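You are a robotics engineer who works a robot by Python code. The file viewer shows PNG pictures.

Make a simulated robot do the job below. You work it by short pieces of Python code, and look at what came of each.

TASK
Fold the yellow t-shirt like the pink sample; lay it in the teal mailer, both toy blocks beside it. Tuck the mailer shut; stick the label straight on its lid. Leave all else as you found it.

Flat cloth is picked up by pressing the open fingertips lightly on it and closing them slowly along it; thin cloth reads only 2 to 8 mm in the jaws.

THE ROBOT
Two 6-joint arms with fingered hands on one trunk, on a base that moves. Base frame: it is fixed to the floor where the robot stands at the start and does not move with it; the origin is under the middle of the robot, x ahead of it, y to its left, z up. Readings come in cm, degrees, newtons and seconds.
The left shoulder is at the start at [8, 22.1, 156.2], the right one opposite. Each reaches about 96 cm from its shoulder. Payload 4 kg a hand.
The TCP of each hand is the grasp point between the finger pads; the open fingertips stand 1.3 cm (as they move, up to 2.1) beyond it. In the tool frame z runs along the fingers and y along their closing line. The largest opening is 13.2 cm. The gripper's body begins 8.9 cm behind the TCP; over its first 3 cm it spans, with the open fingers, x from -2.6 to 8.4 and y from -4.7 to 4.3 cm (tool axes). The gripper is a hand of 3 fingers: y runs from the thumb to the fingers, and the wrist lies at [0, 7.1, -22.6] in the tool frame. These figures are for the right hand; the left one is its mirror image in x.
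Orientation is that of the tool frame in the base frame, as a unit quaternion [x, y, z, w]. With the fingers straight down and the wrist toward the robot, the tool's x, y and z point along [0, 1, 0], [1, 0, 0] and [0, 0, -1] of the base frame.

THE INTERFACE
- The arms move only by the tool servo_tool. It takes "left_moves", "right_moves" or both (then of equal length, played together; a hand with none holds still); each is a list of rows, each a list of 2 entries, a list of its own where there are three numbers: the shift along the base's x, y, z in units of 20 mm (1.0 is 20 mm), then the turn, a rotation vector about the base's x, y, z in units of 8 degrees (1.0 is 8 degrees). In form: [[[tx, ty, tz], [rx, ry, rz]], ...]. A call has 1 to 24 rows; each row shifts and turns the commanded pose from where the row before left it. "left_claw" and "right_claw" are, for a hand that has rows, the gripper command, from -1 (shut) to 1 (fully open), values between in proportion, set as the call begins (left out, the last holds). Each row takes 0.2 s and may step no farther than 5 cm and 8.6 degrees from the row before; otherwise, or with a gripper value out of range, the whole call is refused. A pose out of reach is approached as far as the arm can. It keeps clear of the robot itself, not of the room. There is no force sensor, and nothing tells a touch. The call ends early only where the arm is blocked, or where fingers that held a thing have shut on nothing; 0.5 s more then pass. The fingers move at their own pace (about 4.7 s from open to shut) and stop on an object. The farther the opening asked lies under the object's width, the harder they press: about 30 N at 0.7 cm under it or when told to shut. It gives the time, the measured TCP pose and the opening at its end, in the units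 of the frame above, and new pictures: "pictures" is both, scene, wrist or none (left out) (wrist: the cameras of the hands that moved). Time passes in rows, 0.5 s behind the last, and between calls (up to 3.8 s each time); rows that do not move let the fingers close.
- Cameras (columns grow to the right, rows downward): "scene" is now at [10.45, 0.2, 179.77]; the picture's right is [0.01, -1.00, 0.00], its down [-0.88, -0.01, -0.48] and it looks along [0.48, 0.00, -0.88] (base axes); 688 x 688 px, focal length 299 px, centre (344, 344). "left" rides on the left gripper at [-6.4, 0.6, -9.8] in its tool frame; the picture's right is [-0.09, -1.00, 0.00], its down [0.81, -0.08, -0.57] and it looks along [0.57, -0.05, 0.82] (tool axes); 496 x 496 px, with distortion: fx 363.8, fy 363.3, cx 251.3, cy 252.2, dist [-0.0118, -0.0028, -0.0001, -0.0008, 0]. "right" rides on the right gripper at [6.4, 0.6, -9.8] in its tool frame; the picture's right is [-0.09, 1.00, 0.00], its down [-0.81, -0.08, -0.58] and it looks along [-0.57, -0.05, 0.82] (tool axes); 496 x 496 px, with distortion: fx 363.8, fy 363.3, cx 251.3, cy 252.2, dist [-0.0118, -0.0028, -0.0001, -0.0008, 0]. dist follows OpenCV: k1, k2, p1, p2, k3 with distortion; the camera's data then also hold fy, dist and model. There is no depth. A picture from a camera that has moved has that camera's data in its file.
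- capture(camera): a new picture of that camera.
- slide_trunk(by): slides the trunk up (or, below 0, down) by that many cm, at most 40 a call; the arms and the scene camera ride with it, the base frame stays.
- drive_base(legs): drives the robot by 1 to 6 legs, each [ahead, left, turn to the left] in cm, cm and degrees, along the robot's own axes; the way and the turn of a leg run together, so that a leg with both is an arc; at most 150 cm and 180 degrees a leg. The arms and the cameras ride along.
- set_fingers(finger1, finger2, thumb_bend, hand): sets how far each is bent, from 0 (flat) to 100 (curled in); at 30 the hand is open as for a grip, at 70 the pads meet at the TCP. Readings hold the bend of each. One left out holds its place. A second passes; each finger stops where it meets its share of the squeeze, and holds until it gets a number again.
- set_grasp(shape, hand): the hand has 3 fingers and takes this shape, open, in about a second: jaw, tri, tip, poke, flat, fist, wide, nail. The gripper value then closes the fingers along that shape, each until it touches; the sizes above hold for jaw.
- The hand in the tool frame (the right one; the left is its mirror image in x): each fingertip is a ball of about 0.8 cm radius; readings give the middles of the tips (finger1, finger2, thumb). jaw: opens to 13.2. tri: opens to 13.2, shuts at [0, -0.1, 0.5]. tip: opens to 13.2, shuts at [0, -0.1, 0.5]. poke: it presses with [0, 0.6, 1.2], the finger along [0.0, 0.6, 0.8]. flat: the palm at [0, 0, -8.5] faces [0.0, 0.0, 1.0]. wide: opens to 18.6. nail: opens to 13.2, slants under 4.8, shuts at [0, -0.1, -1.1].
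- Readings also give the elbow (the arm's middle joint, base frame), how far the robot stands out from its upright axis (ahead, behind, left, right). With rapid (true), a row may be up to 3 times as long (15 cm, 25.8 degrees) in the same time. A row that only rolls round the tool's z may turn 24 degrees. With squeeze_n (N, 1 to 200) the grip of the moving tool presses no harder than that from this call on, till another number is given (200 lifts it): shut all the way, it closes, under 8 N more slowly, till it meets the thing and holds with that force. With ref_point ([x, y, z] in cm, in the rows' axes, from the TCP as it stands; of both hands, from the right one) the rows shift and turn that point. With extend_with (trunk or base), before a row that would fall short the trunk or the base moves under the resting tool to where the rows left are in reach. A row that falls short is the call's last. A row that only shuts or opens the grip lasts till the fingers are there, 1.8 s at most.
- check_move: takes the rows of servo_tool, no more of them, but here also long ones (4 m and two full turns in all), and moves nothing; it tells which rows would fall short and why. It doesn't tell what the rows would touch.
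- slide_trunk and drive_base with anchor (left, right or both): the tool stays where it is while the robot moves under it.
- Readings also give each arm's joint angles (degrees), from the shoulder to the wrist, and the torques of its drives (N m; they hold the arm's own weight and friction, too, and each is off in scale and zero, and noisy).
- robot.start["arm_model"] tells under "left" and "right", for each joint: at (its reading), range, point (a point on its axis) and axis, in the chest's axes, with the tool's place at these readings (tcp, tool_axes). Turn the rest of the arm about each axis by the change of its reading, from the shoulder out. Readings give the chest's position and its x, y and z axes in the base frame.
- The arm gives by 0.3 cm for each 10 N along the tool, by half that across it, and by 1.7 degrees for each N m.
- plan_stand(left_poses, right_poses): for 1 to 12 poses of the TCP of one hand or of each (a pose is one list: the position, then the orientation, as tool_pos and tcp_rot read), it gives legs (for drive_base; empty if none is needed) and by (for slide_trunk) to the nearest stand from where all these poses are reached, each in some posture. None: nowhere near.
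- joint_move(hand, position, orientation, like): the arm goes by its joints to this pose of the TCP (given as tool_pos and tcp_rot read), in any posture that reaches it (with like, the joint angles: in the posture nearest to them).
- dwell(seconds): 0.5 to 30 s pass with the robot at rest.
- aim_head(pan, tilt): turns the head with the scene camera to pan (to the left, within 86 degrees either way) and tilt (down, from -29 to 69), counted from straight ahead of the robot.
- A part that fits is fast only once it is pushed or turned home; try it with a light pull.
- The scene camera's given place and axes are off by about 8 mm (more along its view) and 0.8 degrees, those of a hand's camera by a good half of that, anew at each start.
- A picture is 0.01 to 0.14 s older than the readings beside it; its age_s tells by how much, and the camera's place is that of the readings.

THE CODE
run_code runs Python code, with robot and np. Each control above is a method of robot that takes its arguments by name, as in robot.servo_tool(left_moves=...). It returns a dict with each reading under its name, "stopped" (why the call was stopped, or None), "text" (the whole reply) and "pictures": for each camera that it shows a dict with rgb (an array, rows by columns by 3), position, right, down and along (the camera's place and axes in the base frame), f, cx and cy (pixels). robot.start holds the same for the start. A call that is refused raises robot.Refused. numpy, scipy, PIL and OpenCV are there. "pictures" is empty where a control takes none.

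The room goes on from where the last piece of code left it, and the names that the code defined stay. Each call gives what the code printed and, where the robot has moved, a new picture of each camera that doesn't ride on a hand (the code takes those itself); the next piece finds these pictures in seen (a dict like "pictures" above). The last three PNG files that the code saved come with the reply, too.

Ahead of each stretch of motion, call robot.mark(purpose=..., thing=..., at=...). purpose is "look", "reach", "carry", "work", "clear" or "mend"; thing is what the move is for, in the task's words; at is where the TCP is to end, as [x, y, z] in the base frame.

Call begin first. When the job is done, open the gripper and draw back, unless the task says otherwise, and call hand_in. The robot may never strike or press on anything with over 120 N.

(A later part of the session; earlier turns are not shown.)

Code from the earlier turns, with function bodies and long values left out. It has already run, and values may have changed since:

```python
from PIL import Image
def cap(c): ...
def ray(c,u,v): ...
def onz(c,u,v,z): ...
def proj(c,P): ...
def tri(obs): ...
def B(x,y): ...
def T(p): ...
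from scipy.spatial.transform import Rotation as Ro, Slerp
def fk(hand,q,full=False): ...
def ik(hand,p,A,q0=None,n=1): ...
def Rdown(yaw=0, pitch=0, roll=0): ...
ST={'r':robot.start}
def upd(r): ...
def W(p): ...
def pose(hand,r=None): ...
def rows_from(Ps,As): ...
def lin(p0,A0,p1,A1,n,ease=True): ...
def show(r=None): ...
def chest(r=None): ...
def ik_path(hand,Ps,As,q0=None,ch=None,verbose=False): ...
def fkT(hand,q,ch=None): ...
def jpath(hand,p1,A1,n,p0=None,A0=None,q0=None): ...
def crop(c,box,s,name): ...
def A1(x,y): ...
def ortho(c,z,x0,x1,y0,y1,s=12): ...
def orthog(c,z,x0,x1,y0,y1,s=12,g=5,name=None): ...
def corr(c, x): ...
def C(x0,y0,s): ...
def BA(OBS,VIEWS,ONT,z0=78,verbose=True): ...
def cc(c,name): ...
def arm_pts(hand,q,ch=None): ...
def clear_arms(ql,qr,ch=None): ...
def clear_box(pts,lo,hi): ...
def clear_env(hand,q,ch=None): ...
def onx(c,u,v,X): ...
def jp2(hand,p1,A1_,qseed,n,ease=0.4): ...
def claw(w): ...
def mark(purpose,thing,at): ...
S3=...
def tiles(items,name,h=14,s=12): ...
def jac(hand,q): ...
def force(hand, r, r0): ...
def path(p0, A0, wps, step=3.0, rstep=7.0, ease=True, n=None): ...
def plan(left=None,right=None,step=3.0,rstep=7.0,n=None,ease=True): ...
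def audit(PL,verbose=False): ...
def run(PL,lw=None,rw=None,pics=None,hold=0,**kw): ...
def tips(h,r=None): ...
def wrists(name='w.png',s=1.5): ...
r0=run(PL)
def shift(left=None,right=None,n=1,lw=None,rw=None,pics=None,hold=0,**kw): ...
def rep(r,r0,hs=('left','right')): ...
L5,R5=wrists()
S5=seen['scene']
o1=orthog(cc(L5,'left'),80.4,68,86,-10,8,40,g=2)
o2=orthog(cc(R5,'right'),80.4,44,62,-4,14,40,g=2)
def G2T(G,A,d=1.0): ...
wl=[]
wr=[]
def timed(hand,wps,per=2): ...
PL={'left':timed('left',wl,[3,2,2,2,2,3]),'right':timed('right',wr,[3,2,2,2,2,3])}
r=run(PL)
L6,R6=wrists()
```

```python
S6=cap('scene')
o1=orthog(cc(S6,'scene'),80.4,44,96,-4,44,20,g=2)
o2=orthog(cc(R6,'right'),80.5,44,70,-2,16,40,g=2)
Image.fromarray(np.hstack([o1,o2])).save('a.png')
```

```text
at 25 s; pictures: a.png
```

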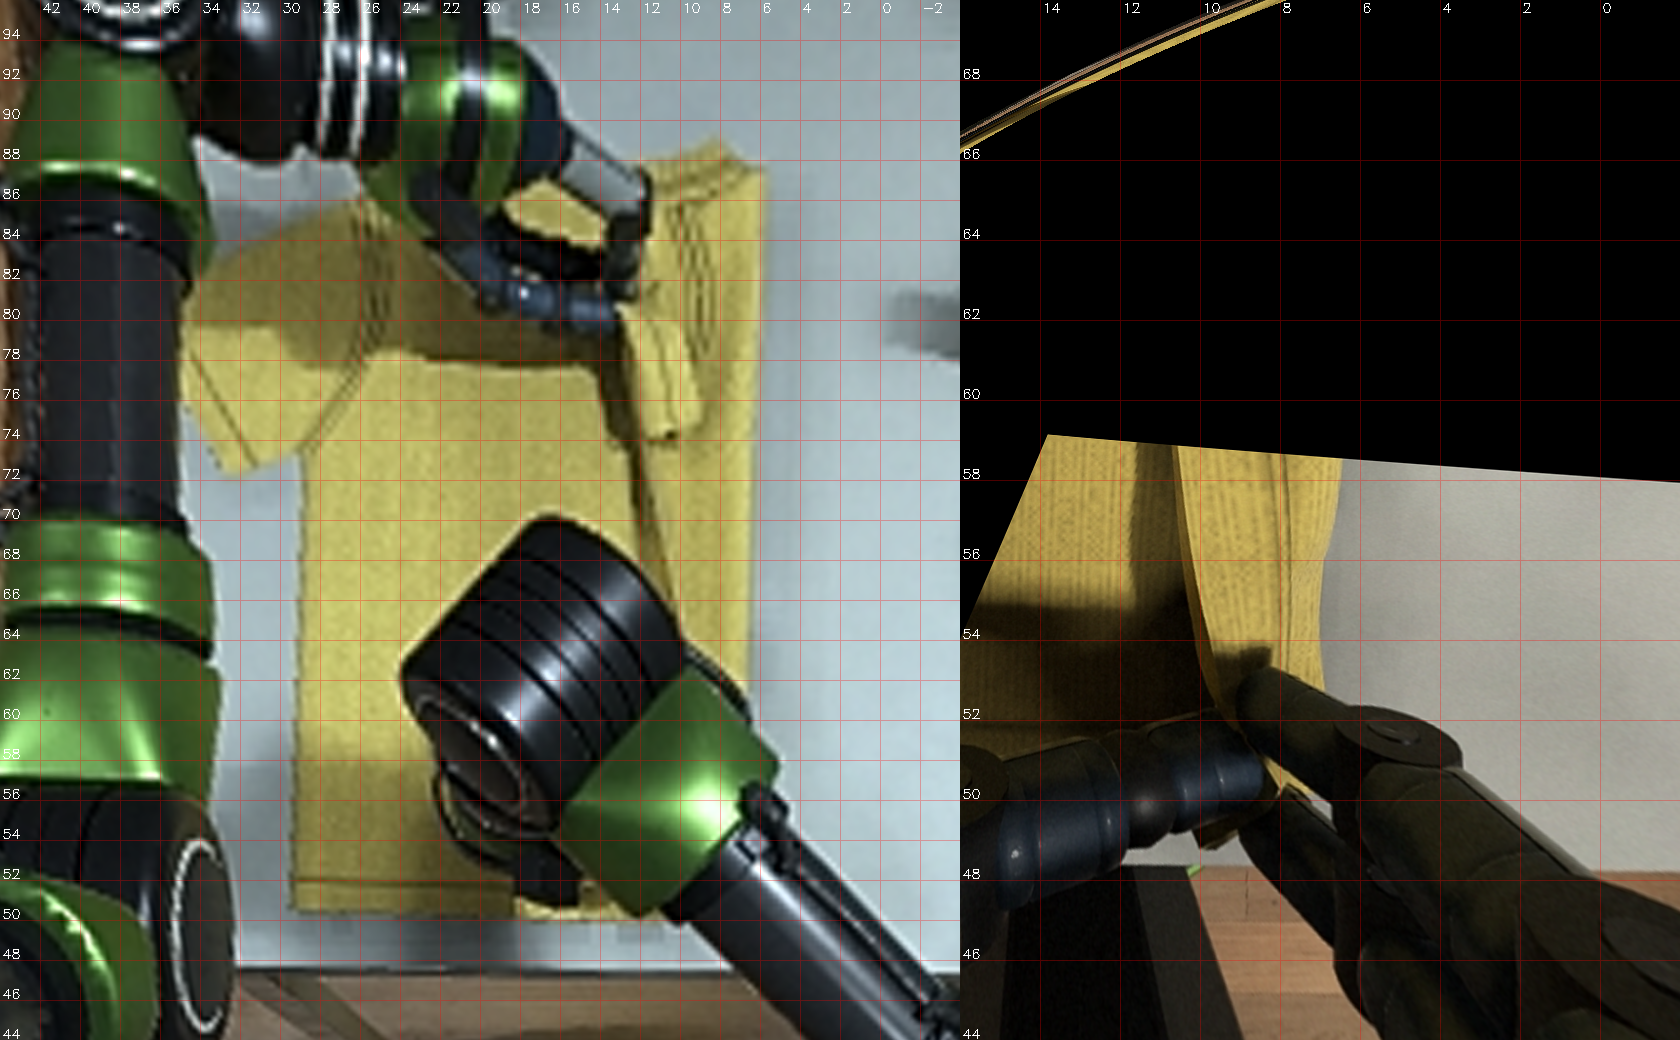

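```python
Al=Rdown(90,0,-30);Ar=Rdown(-90,0,-30)
PL={'left':timed('left',[(G2T([79,13.9,83.2],Al),Al),(G2T([79,14.0,81.8],Al),Al)],[2,3]),
    'right':timed('right',[(G2T([52.4,9.3,82.2],Ar),Ar),(G2T([52.4,8.9,81.6],Ar),Ar)],[2,3])}
r=run(PL);show()
mark('clear','yellow t-shirt',[79,18,84])
Al=Rdown(90,0,-20);Ar=Rdown(-90,0,-20)
PL={'left':timed('left',[(G2T([79,15.2,82.3],Al),Al)],[5]),
    'right':timed('right',[(G2T([52.4,10.1,82.1],Ar),Ar)],[5])}
r=run(PL,lw=3.0,rw=3.0,hold=1);show()
L7,R7=wrists()
crop(cap('scene'),(240,270,440,440),6,'a.png')
```

```text
t 26.6 base [20.76 10.77] 25.4 chest z 137.2
left [78.98 14.51 82.75] z [ 0.   -0.5  -0.86] y [ 0.01  0.86 -0.5 ] w 0.0 q [-1.0, 19.2, 0.0, 70.1, 70.2, -89.0, 89.2]
right [52.41  9.4  82.42] z [ 0.   -0.51 -0.86] y [ 0.   -0.86  0.51] w 0.0 q [-48.0, -4.1, 0.0, 110.4, 6.4, -99.0, 139.1]
t 27.9 base [20.76 10.77] 25.4 chest z 137.2
left [79.02 15.54 83.18] z [-0.   -0.34 -0.94] y [ 0.    0.94 -0.34] w 3.0 q [-3.3, 19.0, 0.0, 75.9, 59.8, -89.5, 95.9]
right [52.47 10.4  83.08] z [ 0.   -0.34 -0.94] y [-0.   -0.94  0.34] w 3.12 q [-44.2, -7.2, 0.0, 115.6, 14.0, -94.0, 136.9]
at 28 s; pictures: scene, w.png, a.png
```

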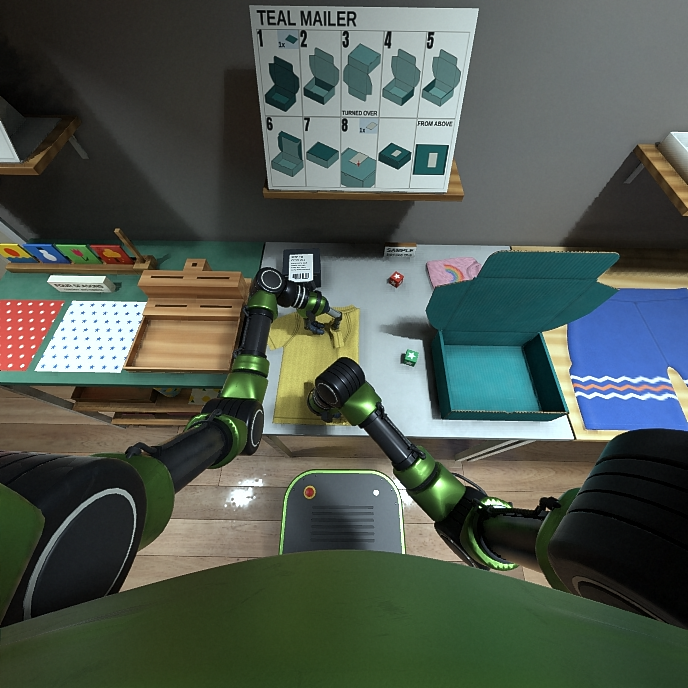

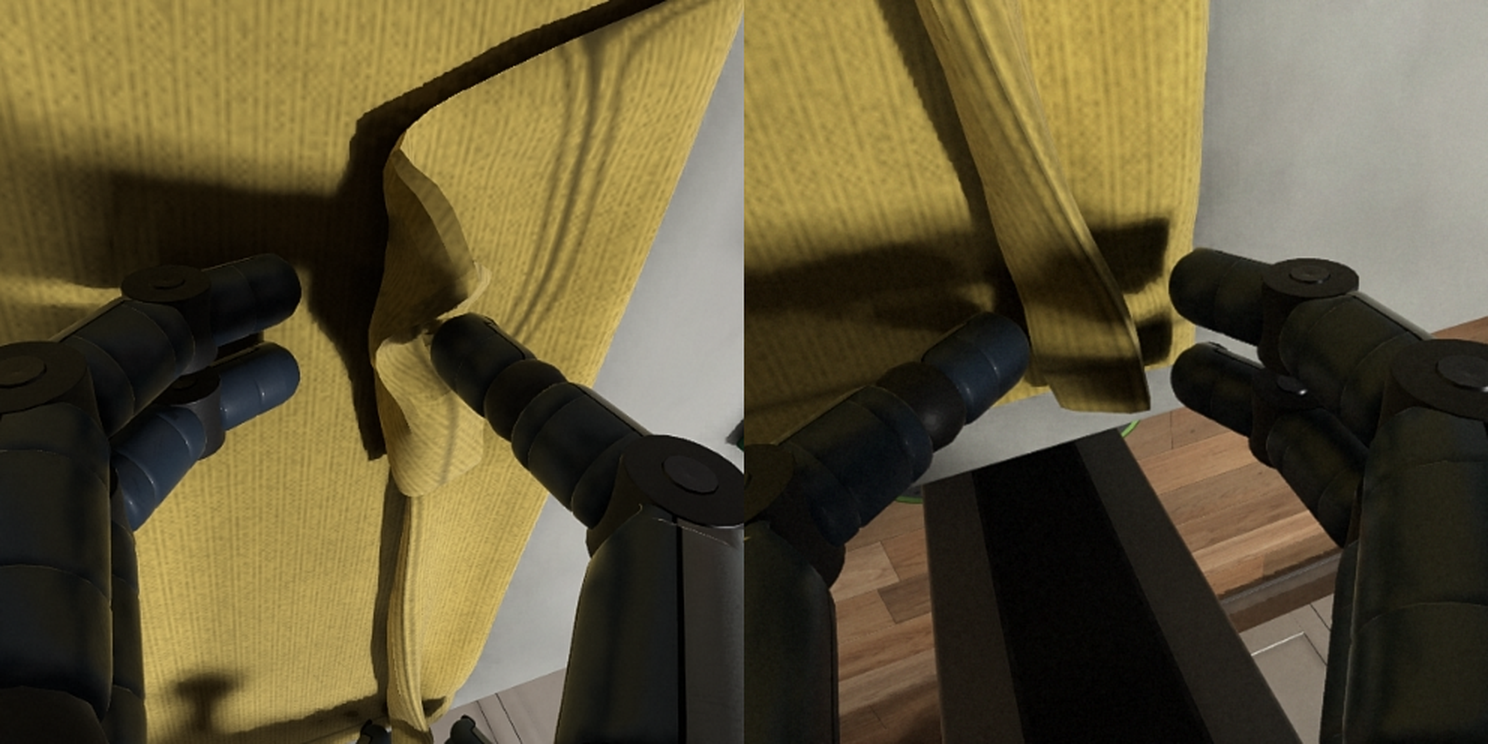

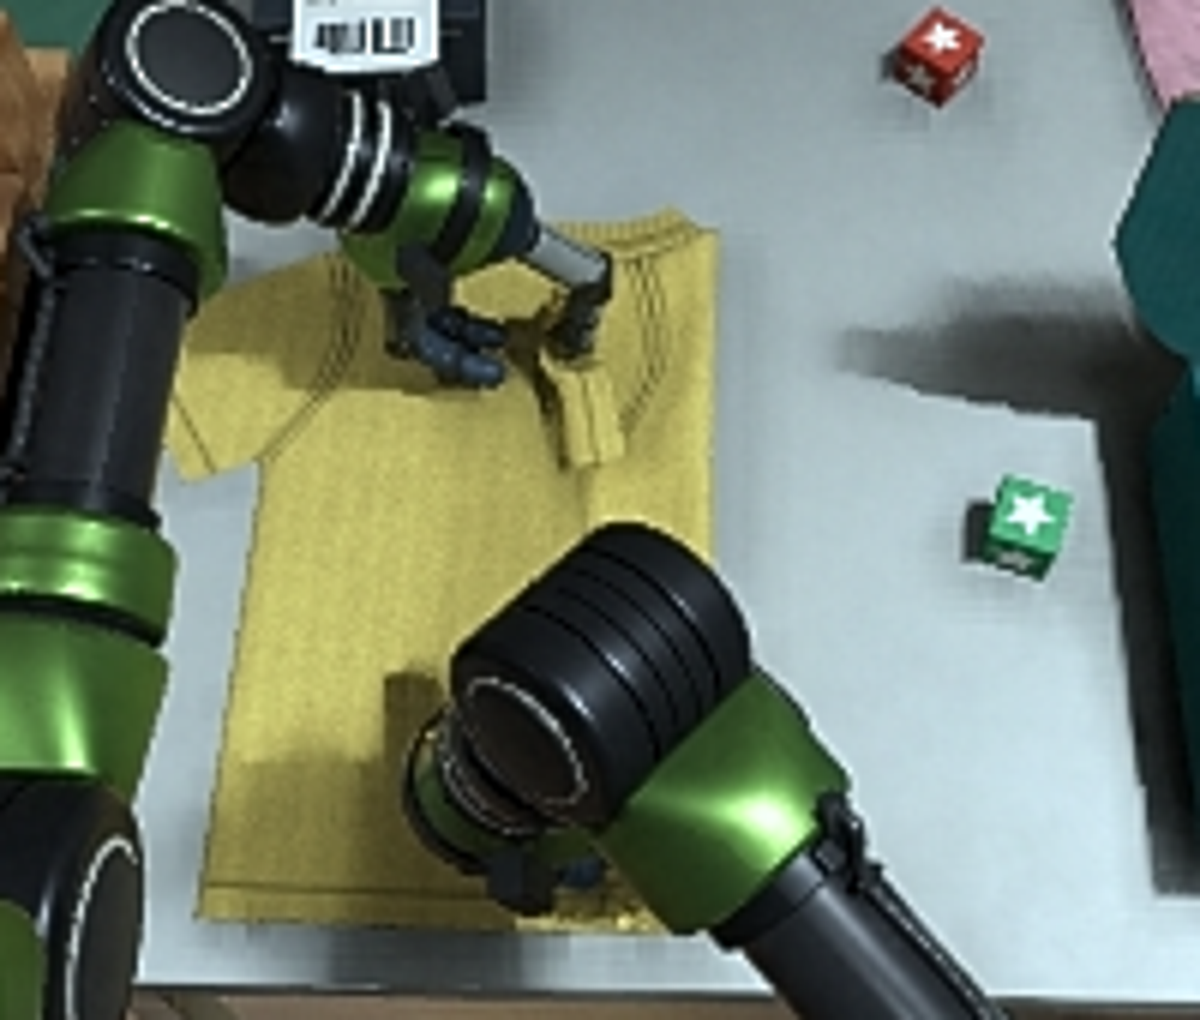

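```python
Al=Rdown(90);Ar=Rdown(-90)
PL={'left':timed('left',[([78.6,14.4,83.8],Rdown(90,0,-8)),([78.2,13.8,82.2],Al)],[5,4]),
    'right':timed('right',[([52.6,11.2,82.9],Rdown(-90,0,-8)),([52.8,11.5,82.2],Ar)],[5,4])}
audit(PL)
mark('work','yellow t-shirt',[78.2,25,82.2])
r=run(PL,lw=8,rw=6)
PL={'left':timed('left',[([78.2,19,82.15],Al),([78.2,25,82.15],Al),([77.5,27.5,84.5],Al)],[4,4,3]),
    'right':timed('right',[([52.8,14.7,82.1],Ar),([52.8,18.2,82.1],Ar),([53.5,19,84.5],Ar)],[4,4,3])}
audit(PL)
r=run(PL);show()
L8,R8=wrists()
crop(cap('scene'),(240,270,440,440),6,'a.png')
```

```text
left n 9 ikerr 0.0 qend [-13.  20.   0.  78.  39. -88. 106.] maxdq 3.0 env {'lid': 24.1, 'wingL': 19.2, 'wingR': 53.4, 'box': 24.1, 'shelf': 11.8, 'wingLlow': 19.6}
right n 9 ikerr 0.0 qend [-33. -14.   0. 118.  33. -82. 125.] maxdq 2.0 env {'lid': 22.7, 'wingL': 19.2, 'wingR': 46.9, 'box': 16.4, 'shelf': 36.8, 'wingLlow': 20.7}
arms 8.6
left n 11 ikerr 0.0 qend [   2.   17.    0.   86.   41. -102.   97.] maxdq 2.0 env {'lid': 24.1, 'wingL': 19.2, 'wingR': 53.3, 'box': 24.1, 'shelf': 12.3, 'wingLlow': 19.6}
right n 11 ikerr 0.0 qend [-43.  -5.   0. 114.  28. -80. 136.] maxdq 2.0 env {'lid': 22.7, 'wingL': 19.2, 'wingR': 46.8, 'box': 16.3, 'shelf': 35.8, 'wingLlow': 20.6}
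arms 7.0
t 33.0 base [20.76 10.77] 25.4 chest z 137.2
left [77.46 27.52 84.48] z [-0.  0. -1.] y [0. 1. 0.] w 8.04 q [2.0, 16.9, 0.0, 87.4, 41.0, -102.3, 97.7]
right [53.58 19.04 84.46] z [-0.  0. -1.] y [-0. -1. -0.] w 5.96 q [-43.2, -5.4, 0.0, 114.4, 28.6, -80.2, 135.6]
at 33 s; pictures: scene, w.png, a.png
```

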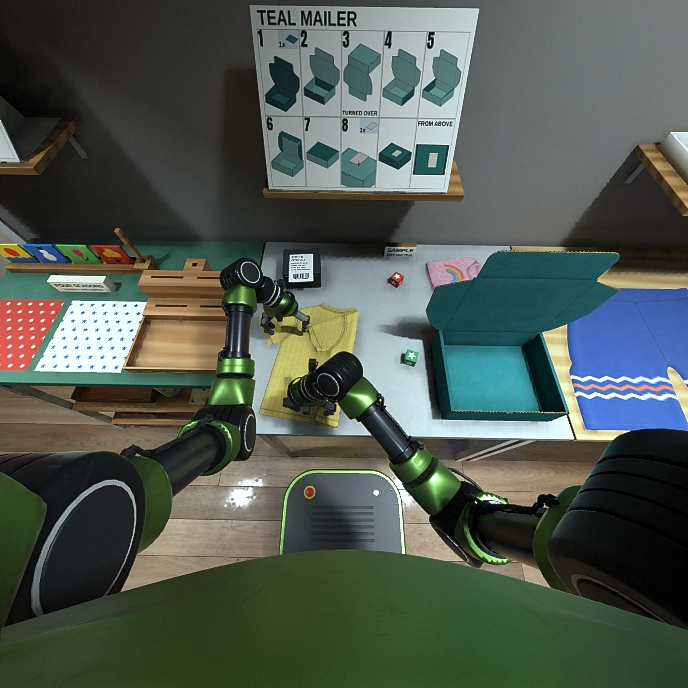

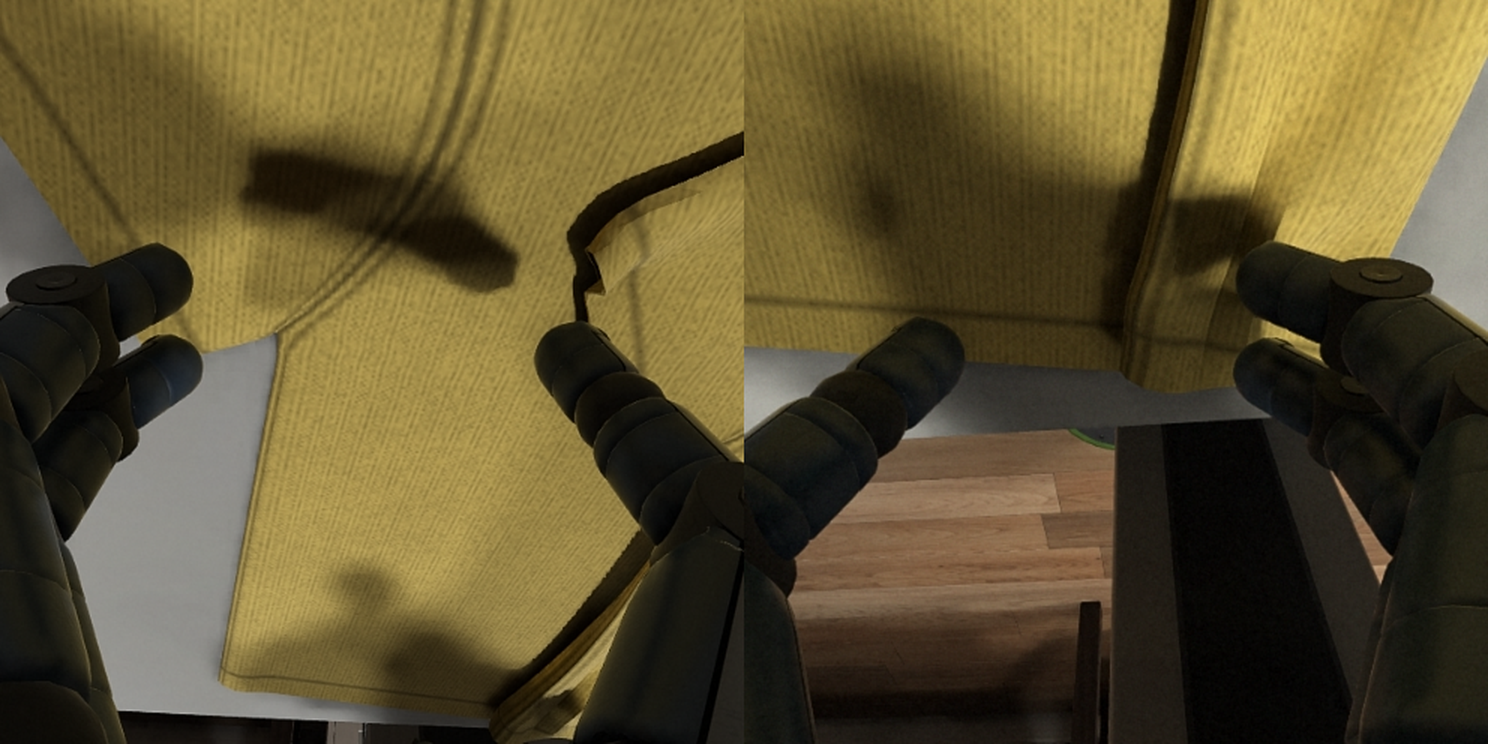

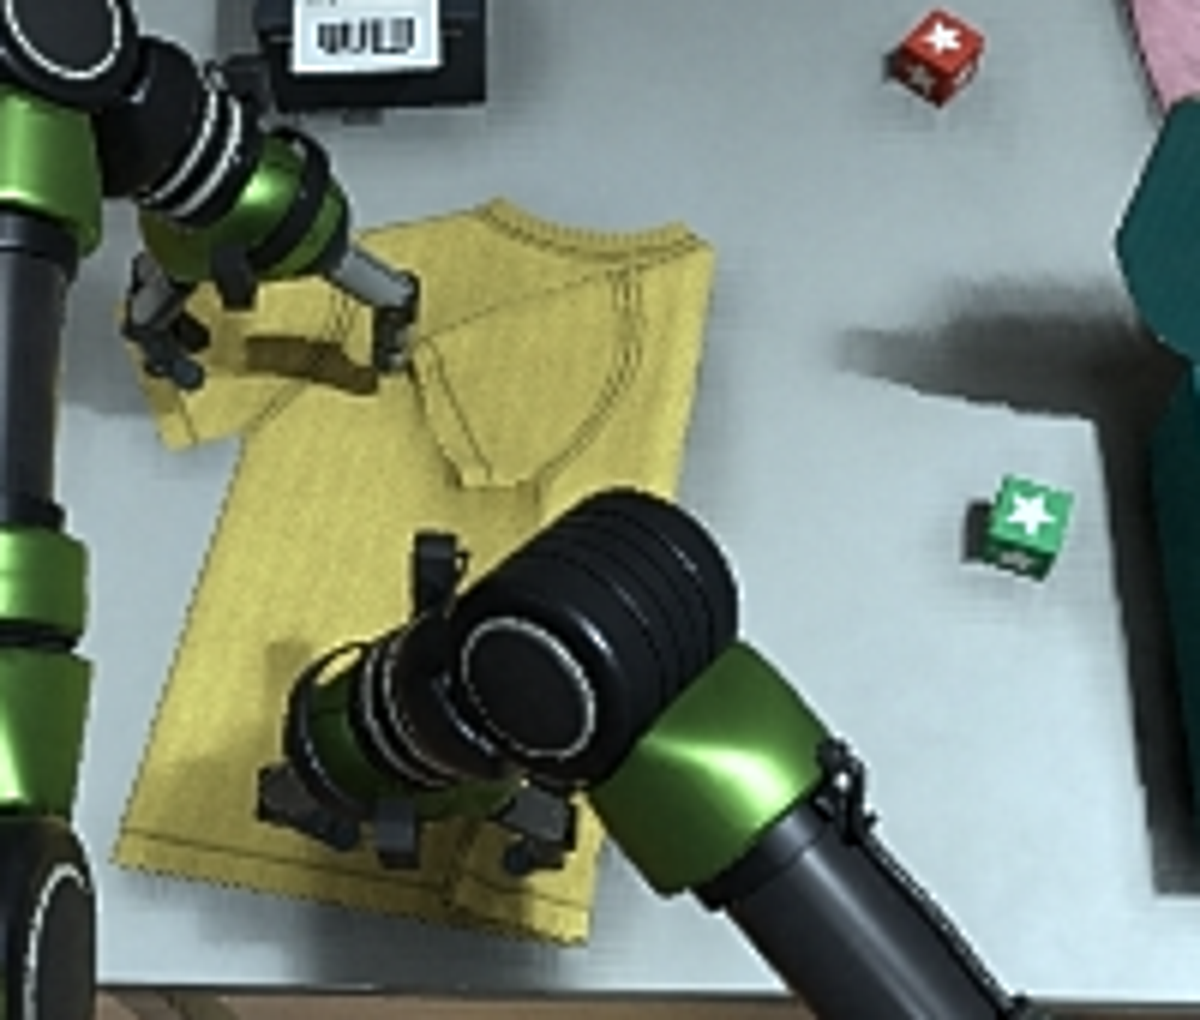

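```python
S8=cap('scene')
o1=orthog(cc(S8,'scene'),80.4,44,96,0,44,20,g=2)
o2=orthog(cc(L8,'left'),80.35,44,96,16,44,20,g=2)
Image.fromarray(np.hstack([o1,o2])).save('a.png')
orthog(cc(R8,'right'),80.6,46,62,8,28,50,g=2,name='b.png');
```

```text
at 33 s; pictures: a.png, b.png
```

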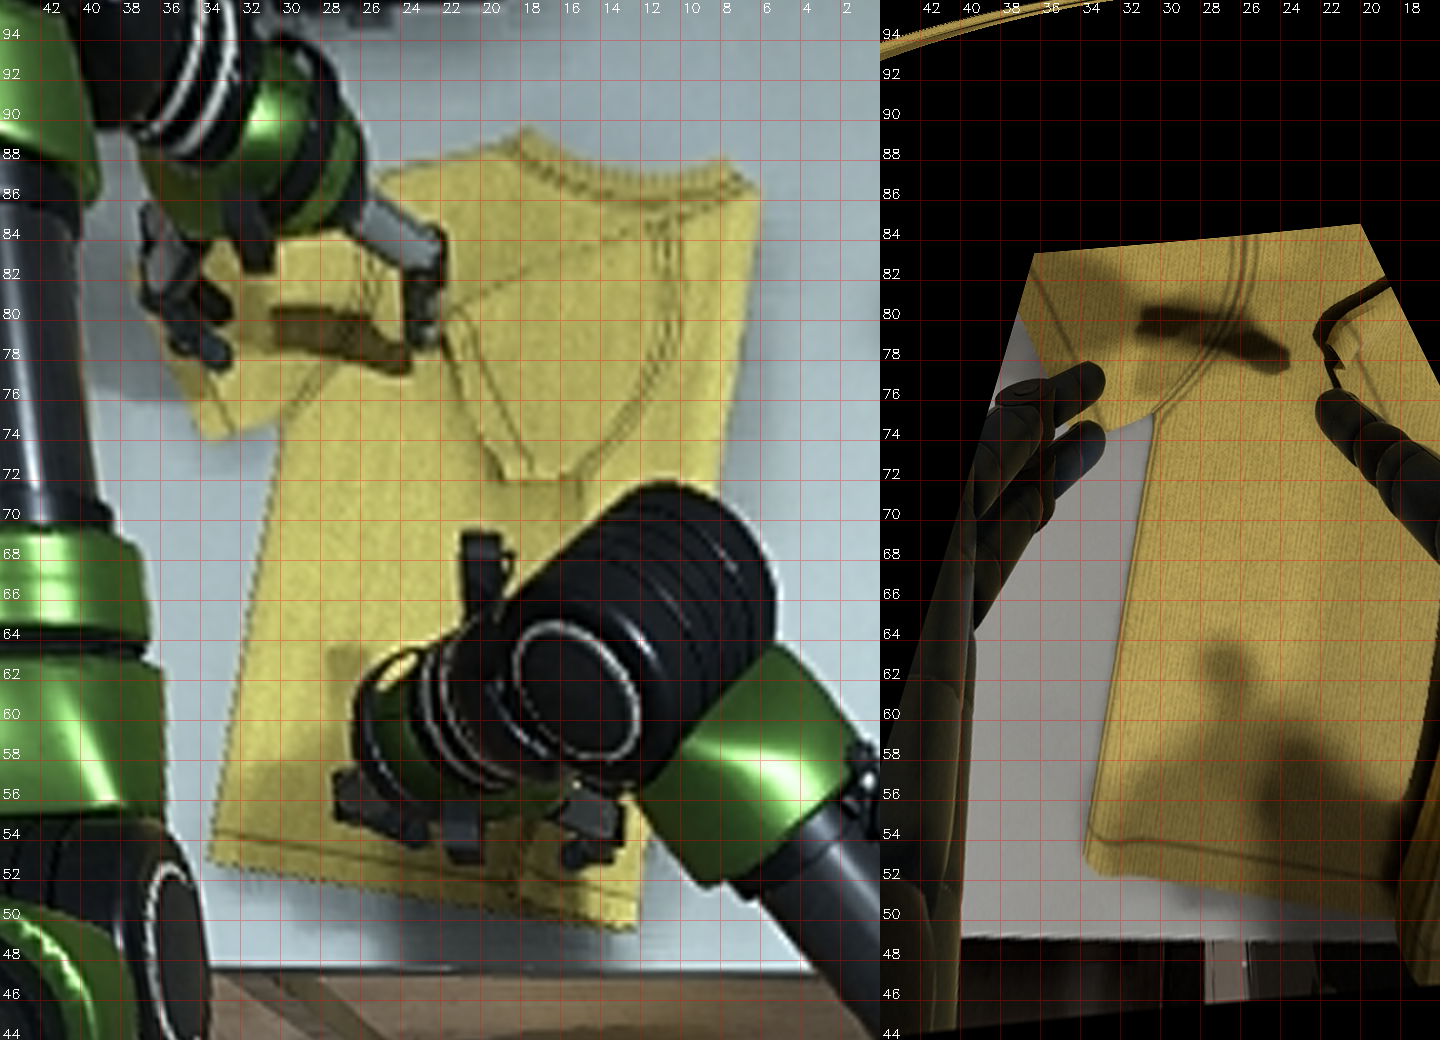

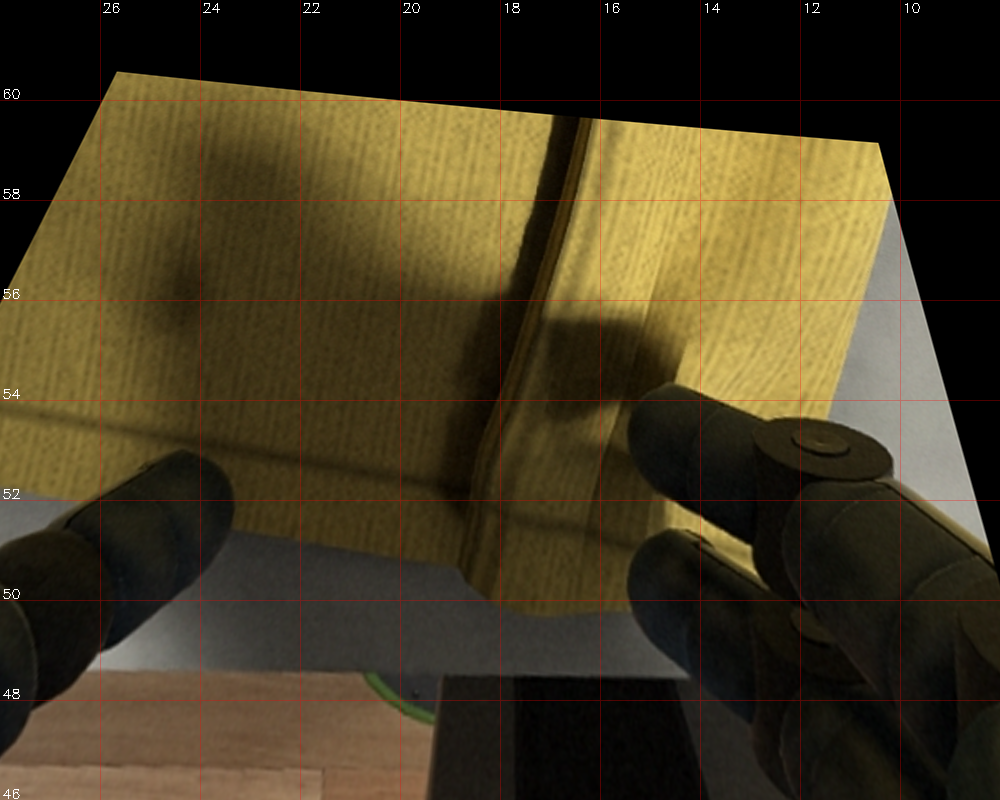

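```python
ang=np.radians(-9.0);U=np.array([np.cos(ang),np.sin(ang),0]);V=np.array([-np.sin(ang),np.cos(ang),0])
def SH(u,v,z): return U*u+V*v+np.array([0,0,z])
Al=Rdown(81);Ar=Rdown(-99)
gl=SH(49.5,40.4,84.5);gr=SH(76.3,48.4,84.5);print(gl,gr)
d=np.array([0,8,0])
PL={'left':timed('left',[([67,29.5,86.5],Rdown(87)),([58,27,86],Rdown(83)),(gl-d,Al)],[5,4,4]),
    'right':timed('right',[([65,15.5,86.5],Rdown(-93)),([77,19.5,86.5],Rdown(-96)),(gr-d,Ar)],[5,4,4])}
Q=audit(PL)
print([round(clear_arms(a,b),1) for a,b in zip(Q['left'],Q['right'])])
c=robot.check_move(left_moves=rows_from(*PL['left']),right_moves=rows_from(*PL['right']));print(c['text'])
```

```text
[55.21 32.16 84.5 ] [82.93 35.87 84.5 ]
left n 13 ikerr 0.0 qend [  -3.  -15.    0.  123.   42. -107.   98.] maxdq 5.0 env {'lid': 37.7, 'wingL': 32.6, 'wingR': 66.3, 'box': 34.4, 'shelf': 12.3, 'wingLlow': 33.0}
right n 13 ikerr 0.0 qend [-31.  43.   0.  45.  33. -64. 121.] maxdq 11.0 env {'lid': 18.7, 'wingL': 13.2, 'wingR': 44.3, 'box': 14.1, 'shelf': 8.1, 'wingLlow': 16.9}
arms 4.6
[np.float64(7.1), np.float64(8.8), np.float64(9.3), np.float64(8.2), np.float64(6.6), np.float64(4.6), np.float64(4.7), np.float64(5.5), np.float64(6.1), np.float64(7.9), np.float64(9.6), np.float64(11.5), np.float64(12.7), np.float64(11.5)]
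every row is in reach
left fingertips at the last pose, as now bent (base frame): [[39.3, 50.4, 84.1], [37.0, 49.7, 84.0], [40.9, 40.9, 84.2]]
right fingertips at the last pose, as now bent (base frame): [[65.0, 57.5, 84.0], [62.7, 56.8, 84.0], [61.7, 64.6, 84.1]]
at 33 s; pictures: scene
```

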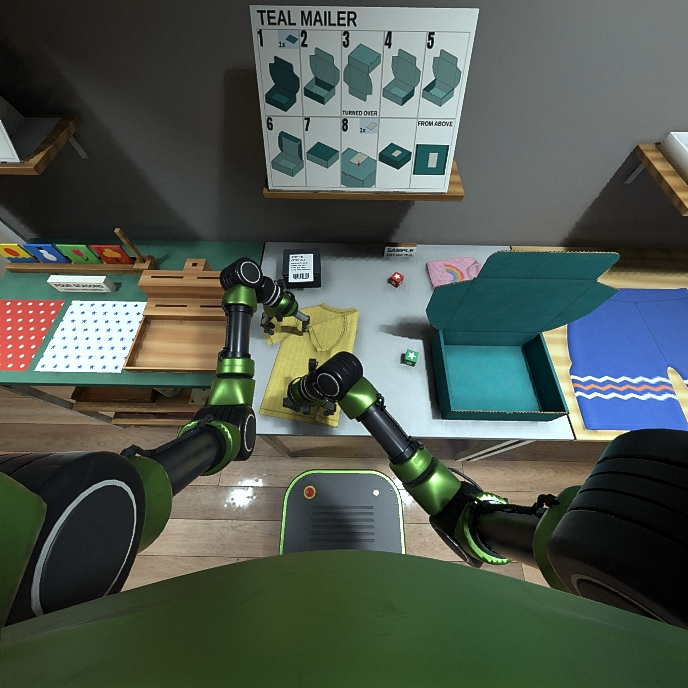

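```python
mark('reach','yellow t-shirt',gr)
r=run(PL,lw=2.7,rw=2.7)
if not r['stopped']:
    r=upd(robot.drive_base(legs=[[0,8,0]]))
show()
L9,R9=wrists()
o1=orthog(cc(L9,'left'),80.3,48,64,24,40,50,g=2)
o2=orthog(cc(R9,'right'),80.3,74,90,26,42,50,g=2)
Image.fromarray(np.hstack([o1,o2])).save('a.png')
```

```text
t 38.3 base [20.75 18.91] 25.4 chest z 137.2
left [55.25 32.09 84.55] z [-0. -0. -1.] y [ 0.16  0.99 -0.  ] w 2.72 q [-3.5, -15.4, 0.0, 123.6, 42.2, -107.1, 98.1]
right [82.88 35.78 84.49] z [-0. -0. -1.] y [-0.16 -0.99  0.  ] w 2.64 q [-31.3, 41.9, 0.0, 46.8, 33.1, -64.5, 122.1]
at 38 s; pictures: scene, w.png, a.png
```

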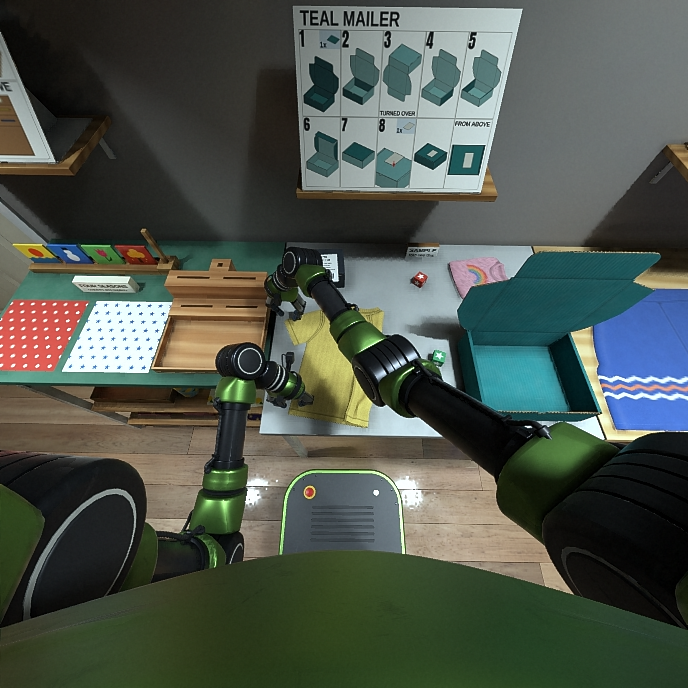

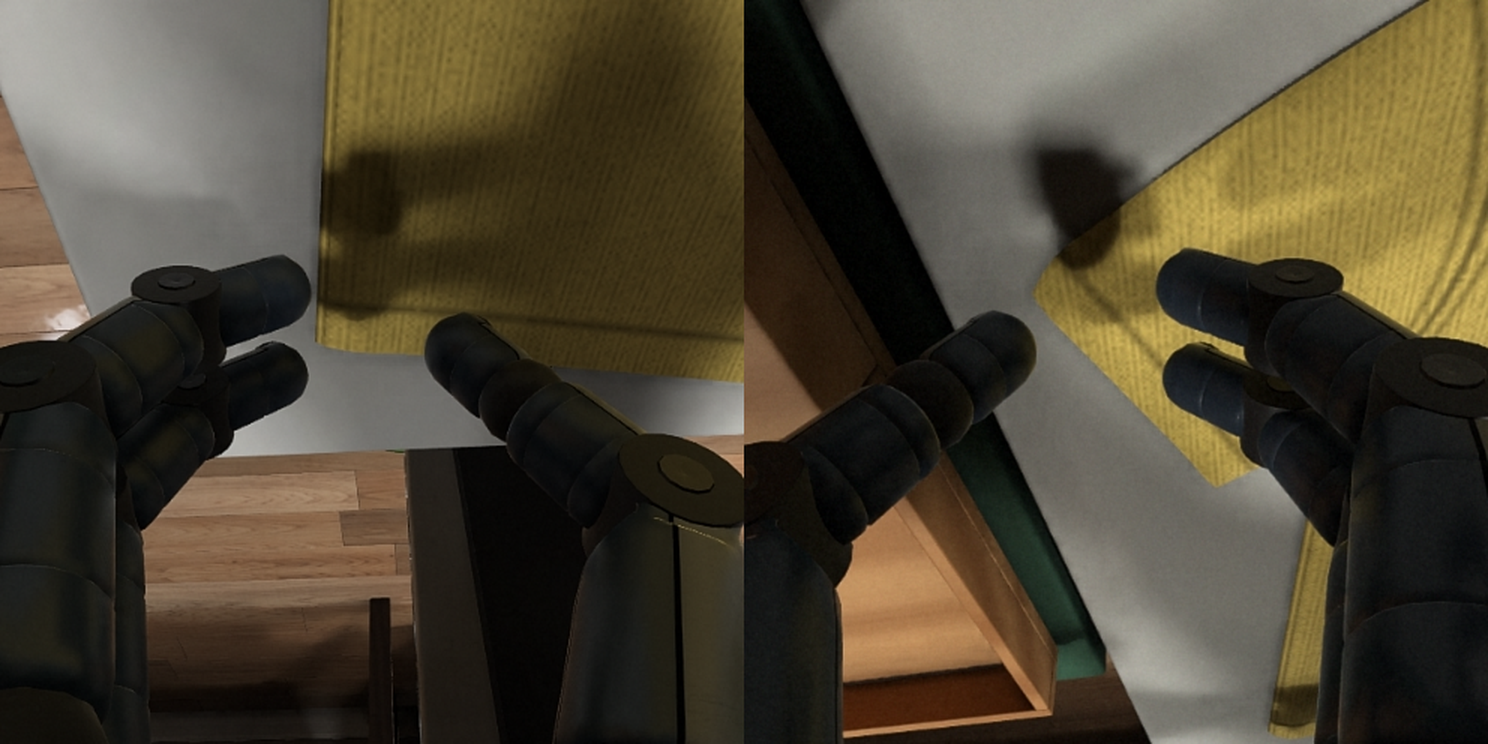

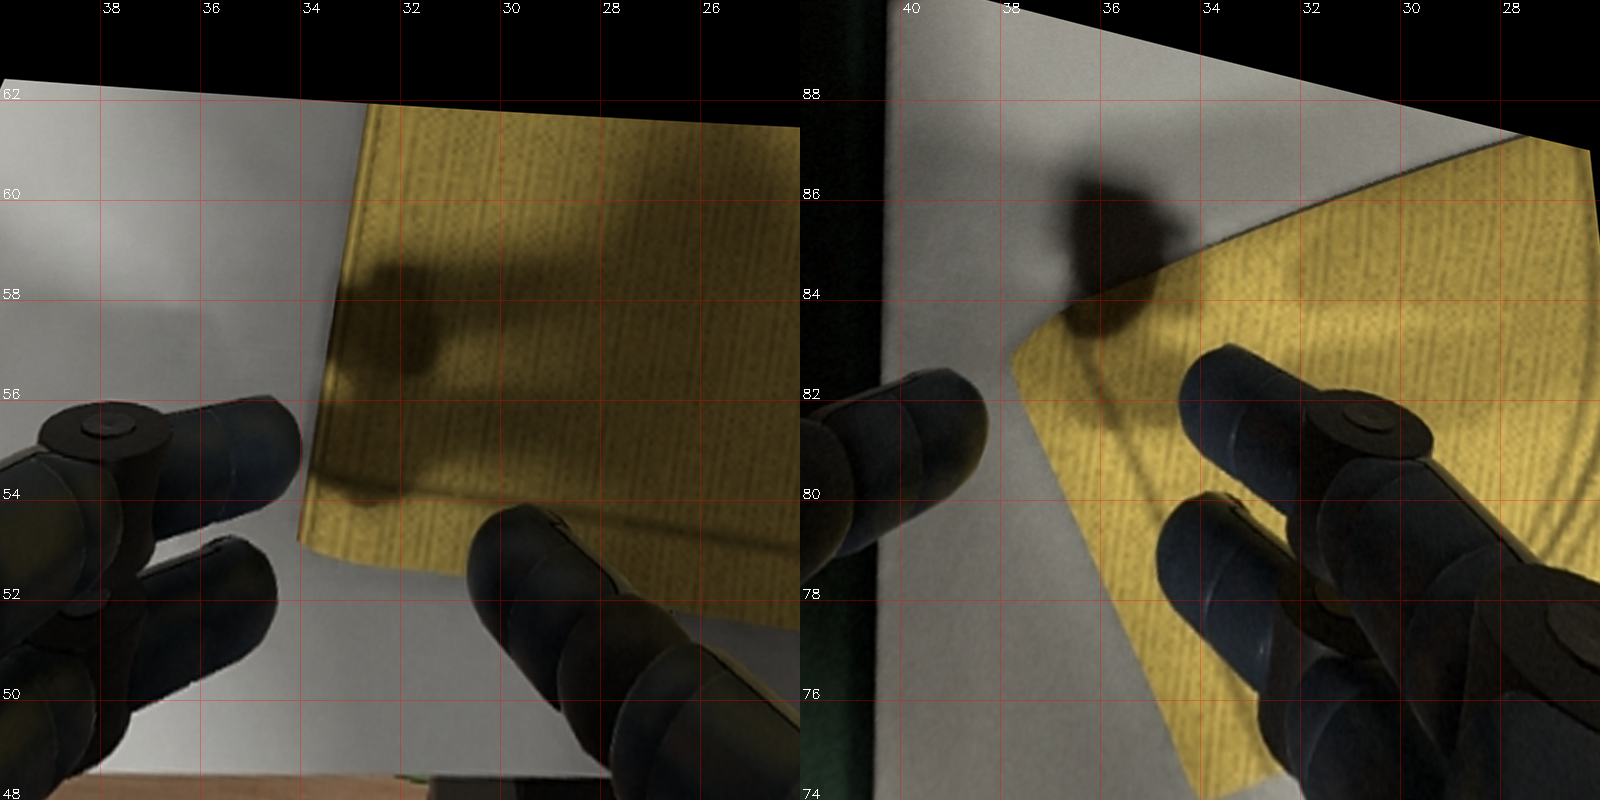

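```python
PL={'left':timed('left',[([55.2,31.95,82.2],Al),([55.2,31.95,81.38],Al)],[3,3]),
    'right':timed('right',[([82.3,35.4,82.2],Ar),([82.3,35.4,81.38],Ar)],[3,3])}
r0=ST['r']
r=run(PL);rep(r,r0)
```

```text
left [55.2  31.99 81.54] F [0.62 0.06 6.12] bend [62.0, 62.0, 62.0] w 2.76 tipz [81.02 80.99 81.14]
right [82.33 35.44 81.63] F [-0.64  0.15  4.27] bend [62.0, 62.0, 62.0] w 2.64 tipz [81.12 81.14 81.24]
at 40 s; pictures: scene
```

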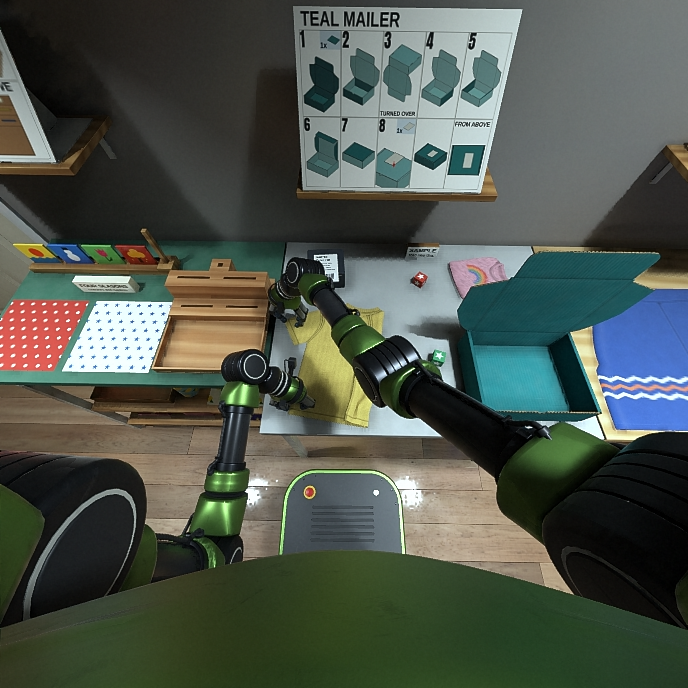

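```python
mark('work','yellow t-shirt',[82.1,34,81.5])
r=shift(-V*1.35,-V*1.4+np.array([0,0,-.05]),n=3,lw=0,rw=0,hold=4);rep(r,r0)
print(tips('left'),tips('right'))
L10,R10=wrists()
o1=orthog(cc(L10,'left'),80.3,48,64,24,40,50,g=2)
o2=orthog(cc(R10,'right'),80.3,74,90,24,40,50,g=2)
Image.fromarray(np.hstack([o1,o2])).save('a.png')
orthog(cc(cap('scene'),'scene'),80.4,44,96,0,44,20,g=2,name='b.png');
```

```text
left [55.01 30.62 81.54] F [0.17 0.25 6.15] bend [71.0, 71.0, 70.0] w 0.0 tipz [81.06 81.02 81.09]
right [82.16 34.   81.66] F [-0.31 -0.69  8.44] bend [71.0, 72.0, 70.0] w 0.0 tipz [81.1  81.22 81.27]
[[56.28 30.78 81.06]
 [53.87 31.22 81.02]
 [54.86 30.02 81.09]] [[83.23 33.36 81.1 ]
 [80.96 33.94 81.22]
 [82.23 34.68 81.27]]
at 42 s; pictures: scene, w.png, a.png, b.png
```

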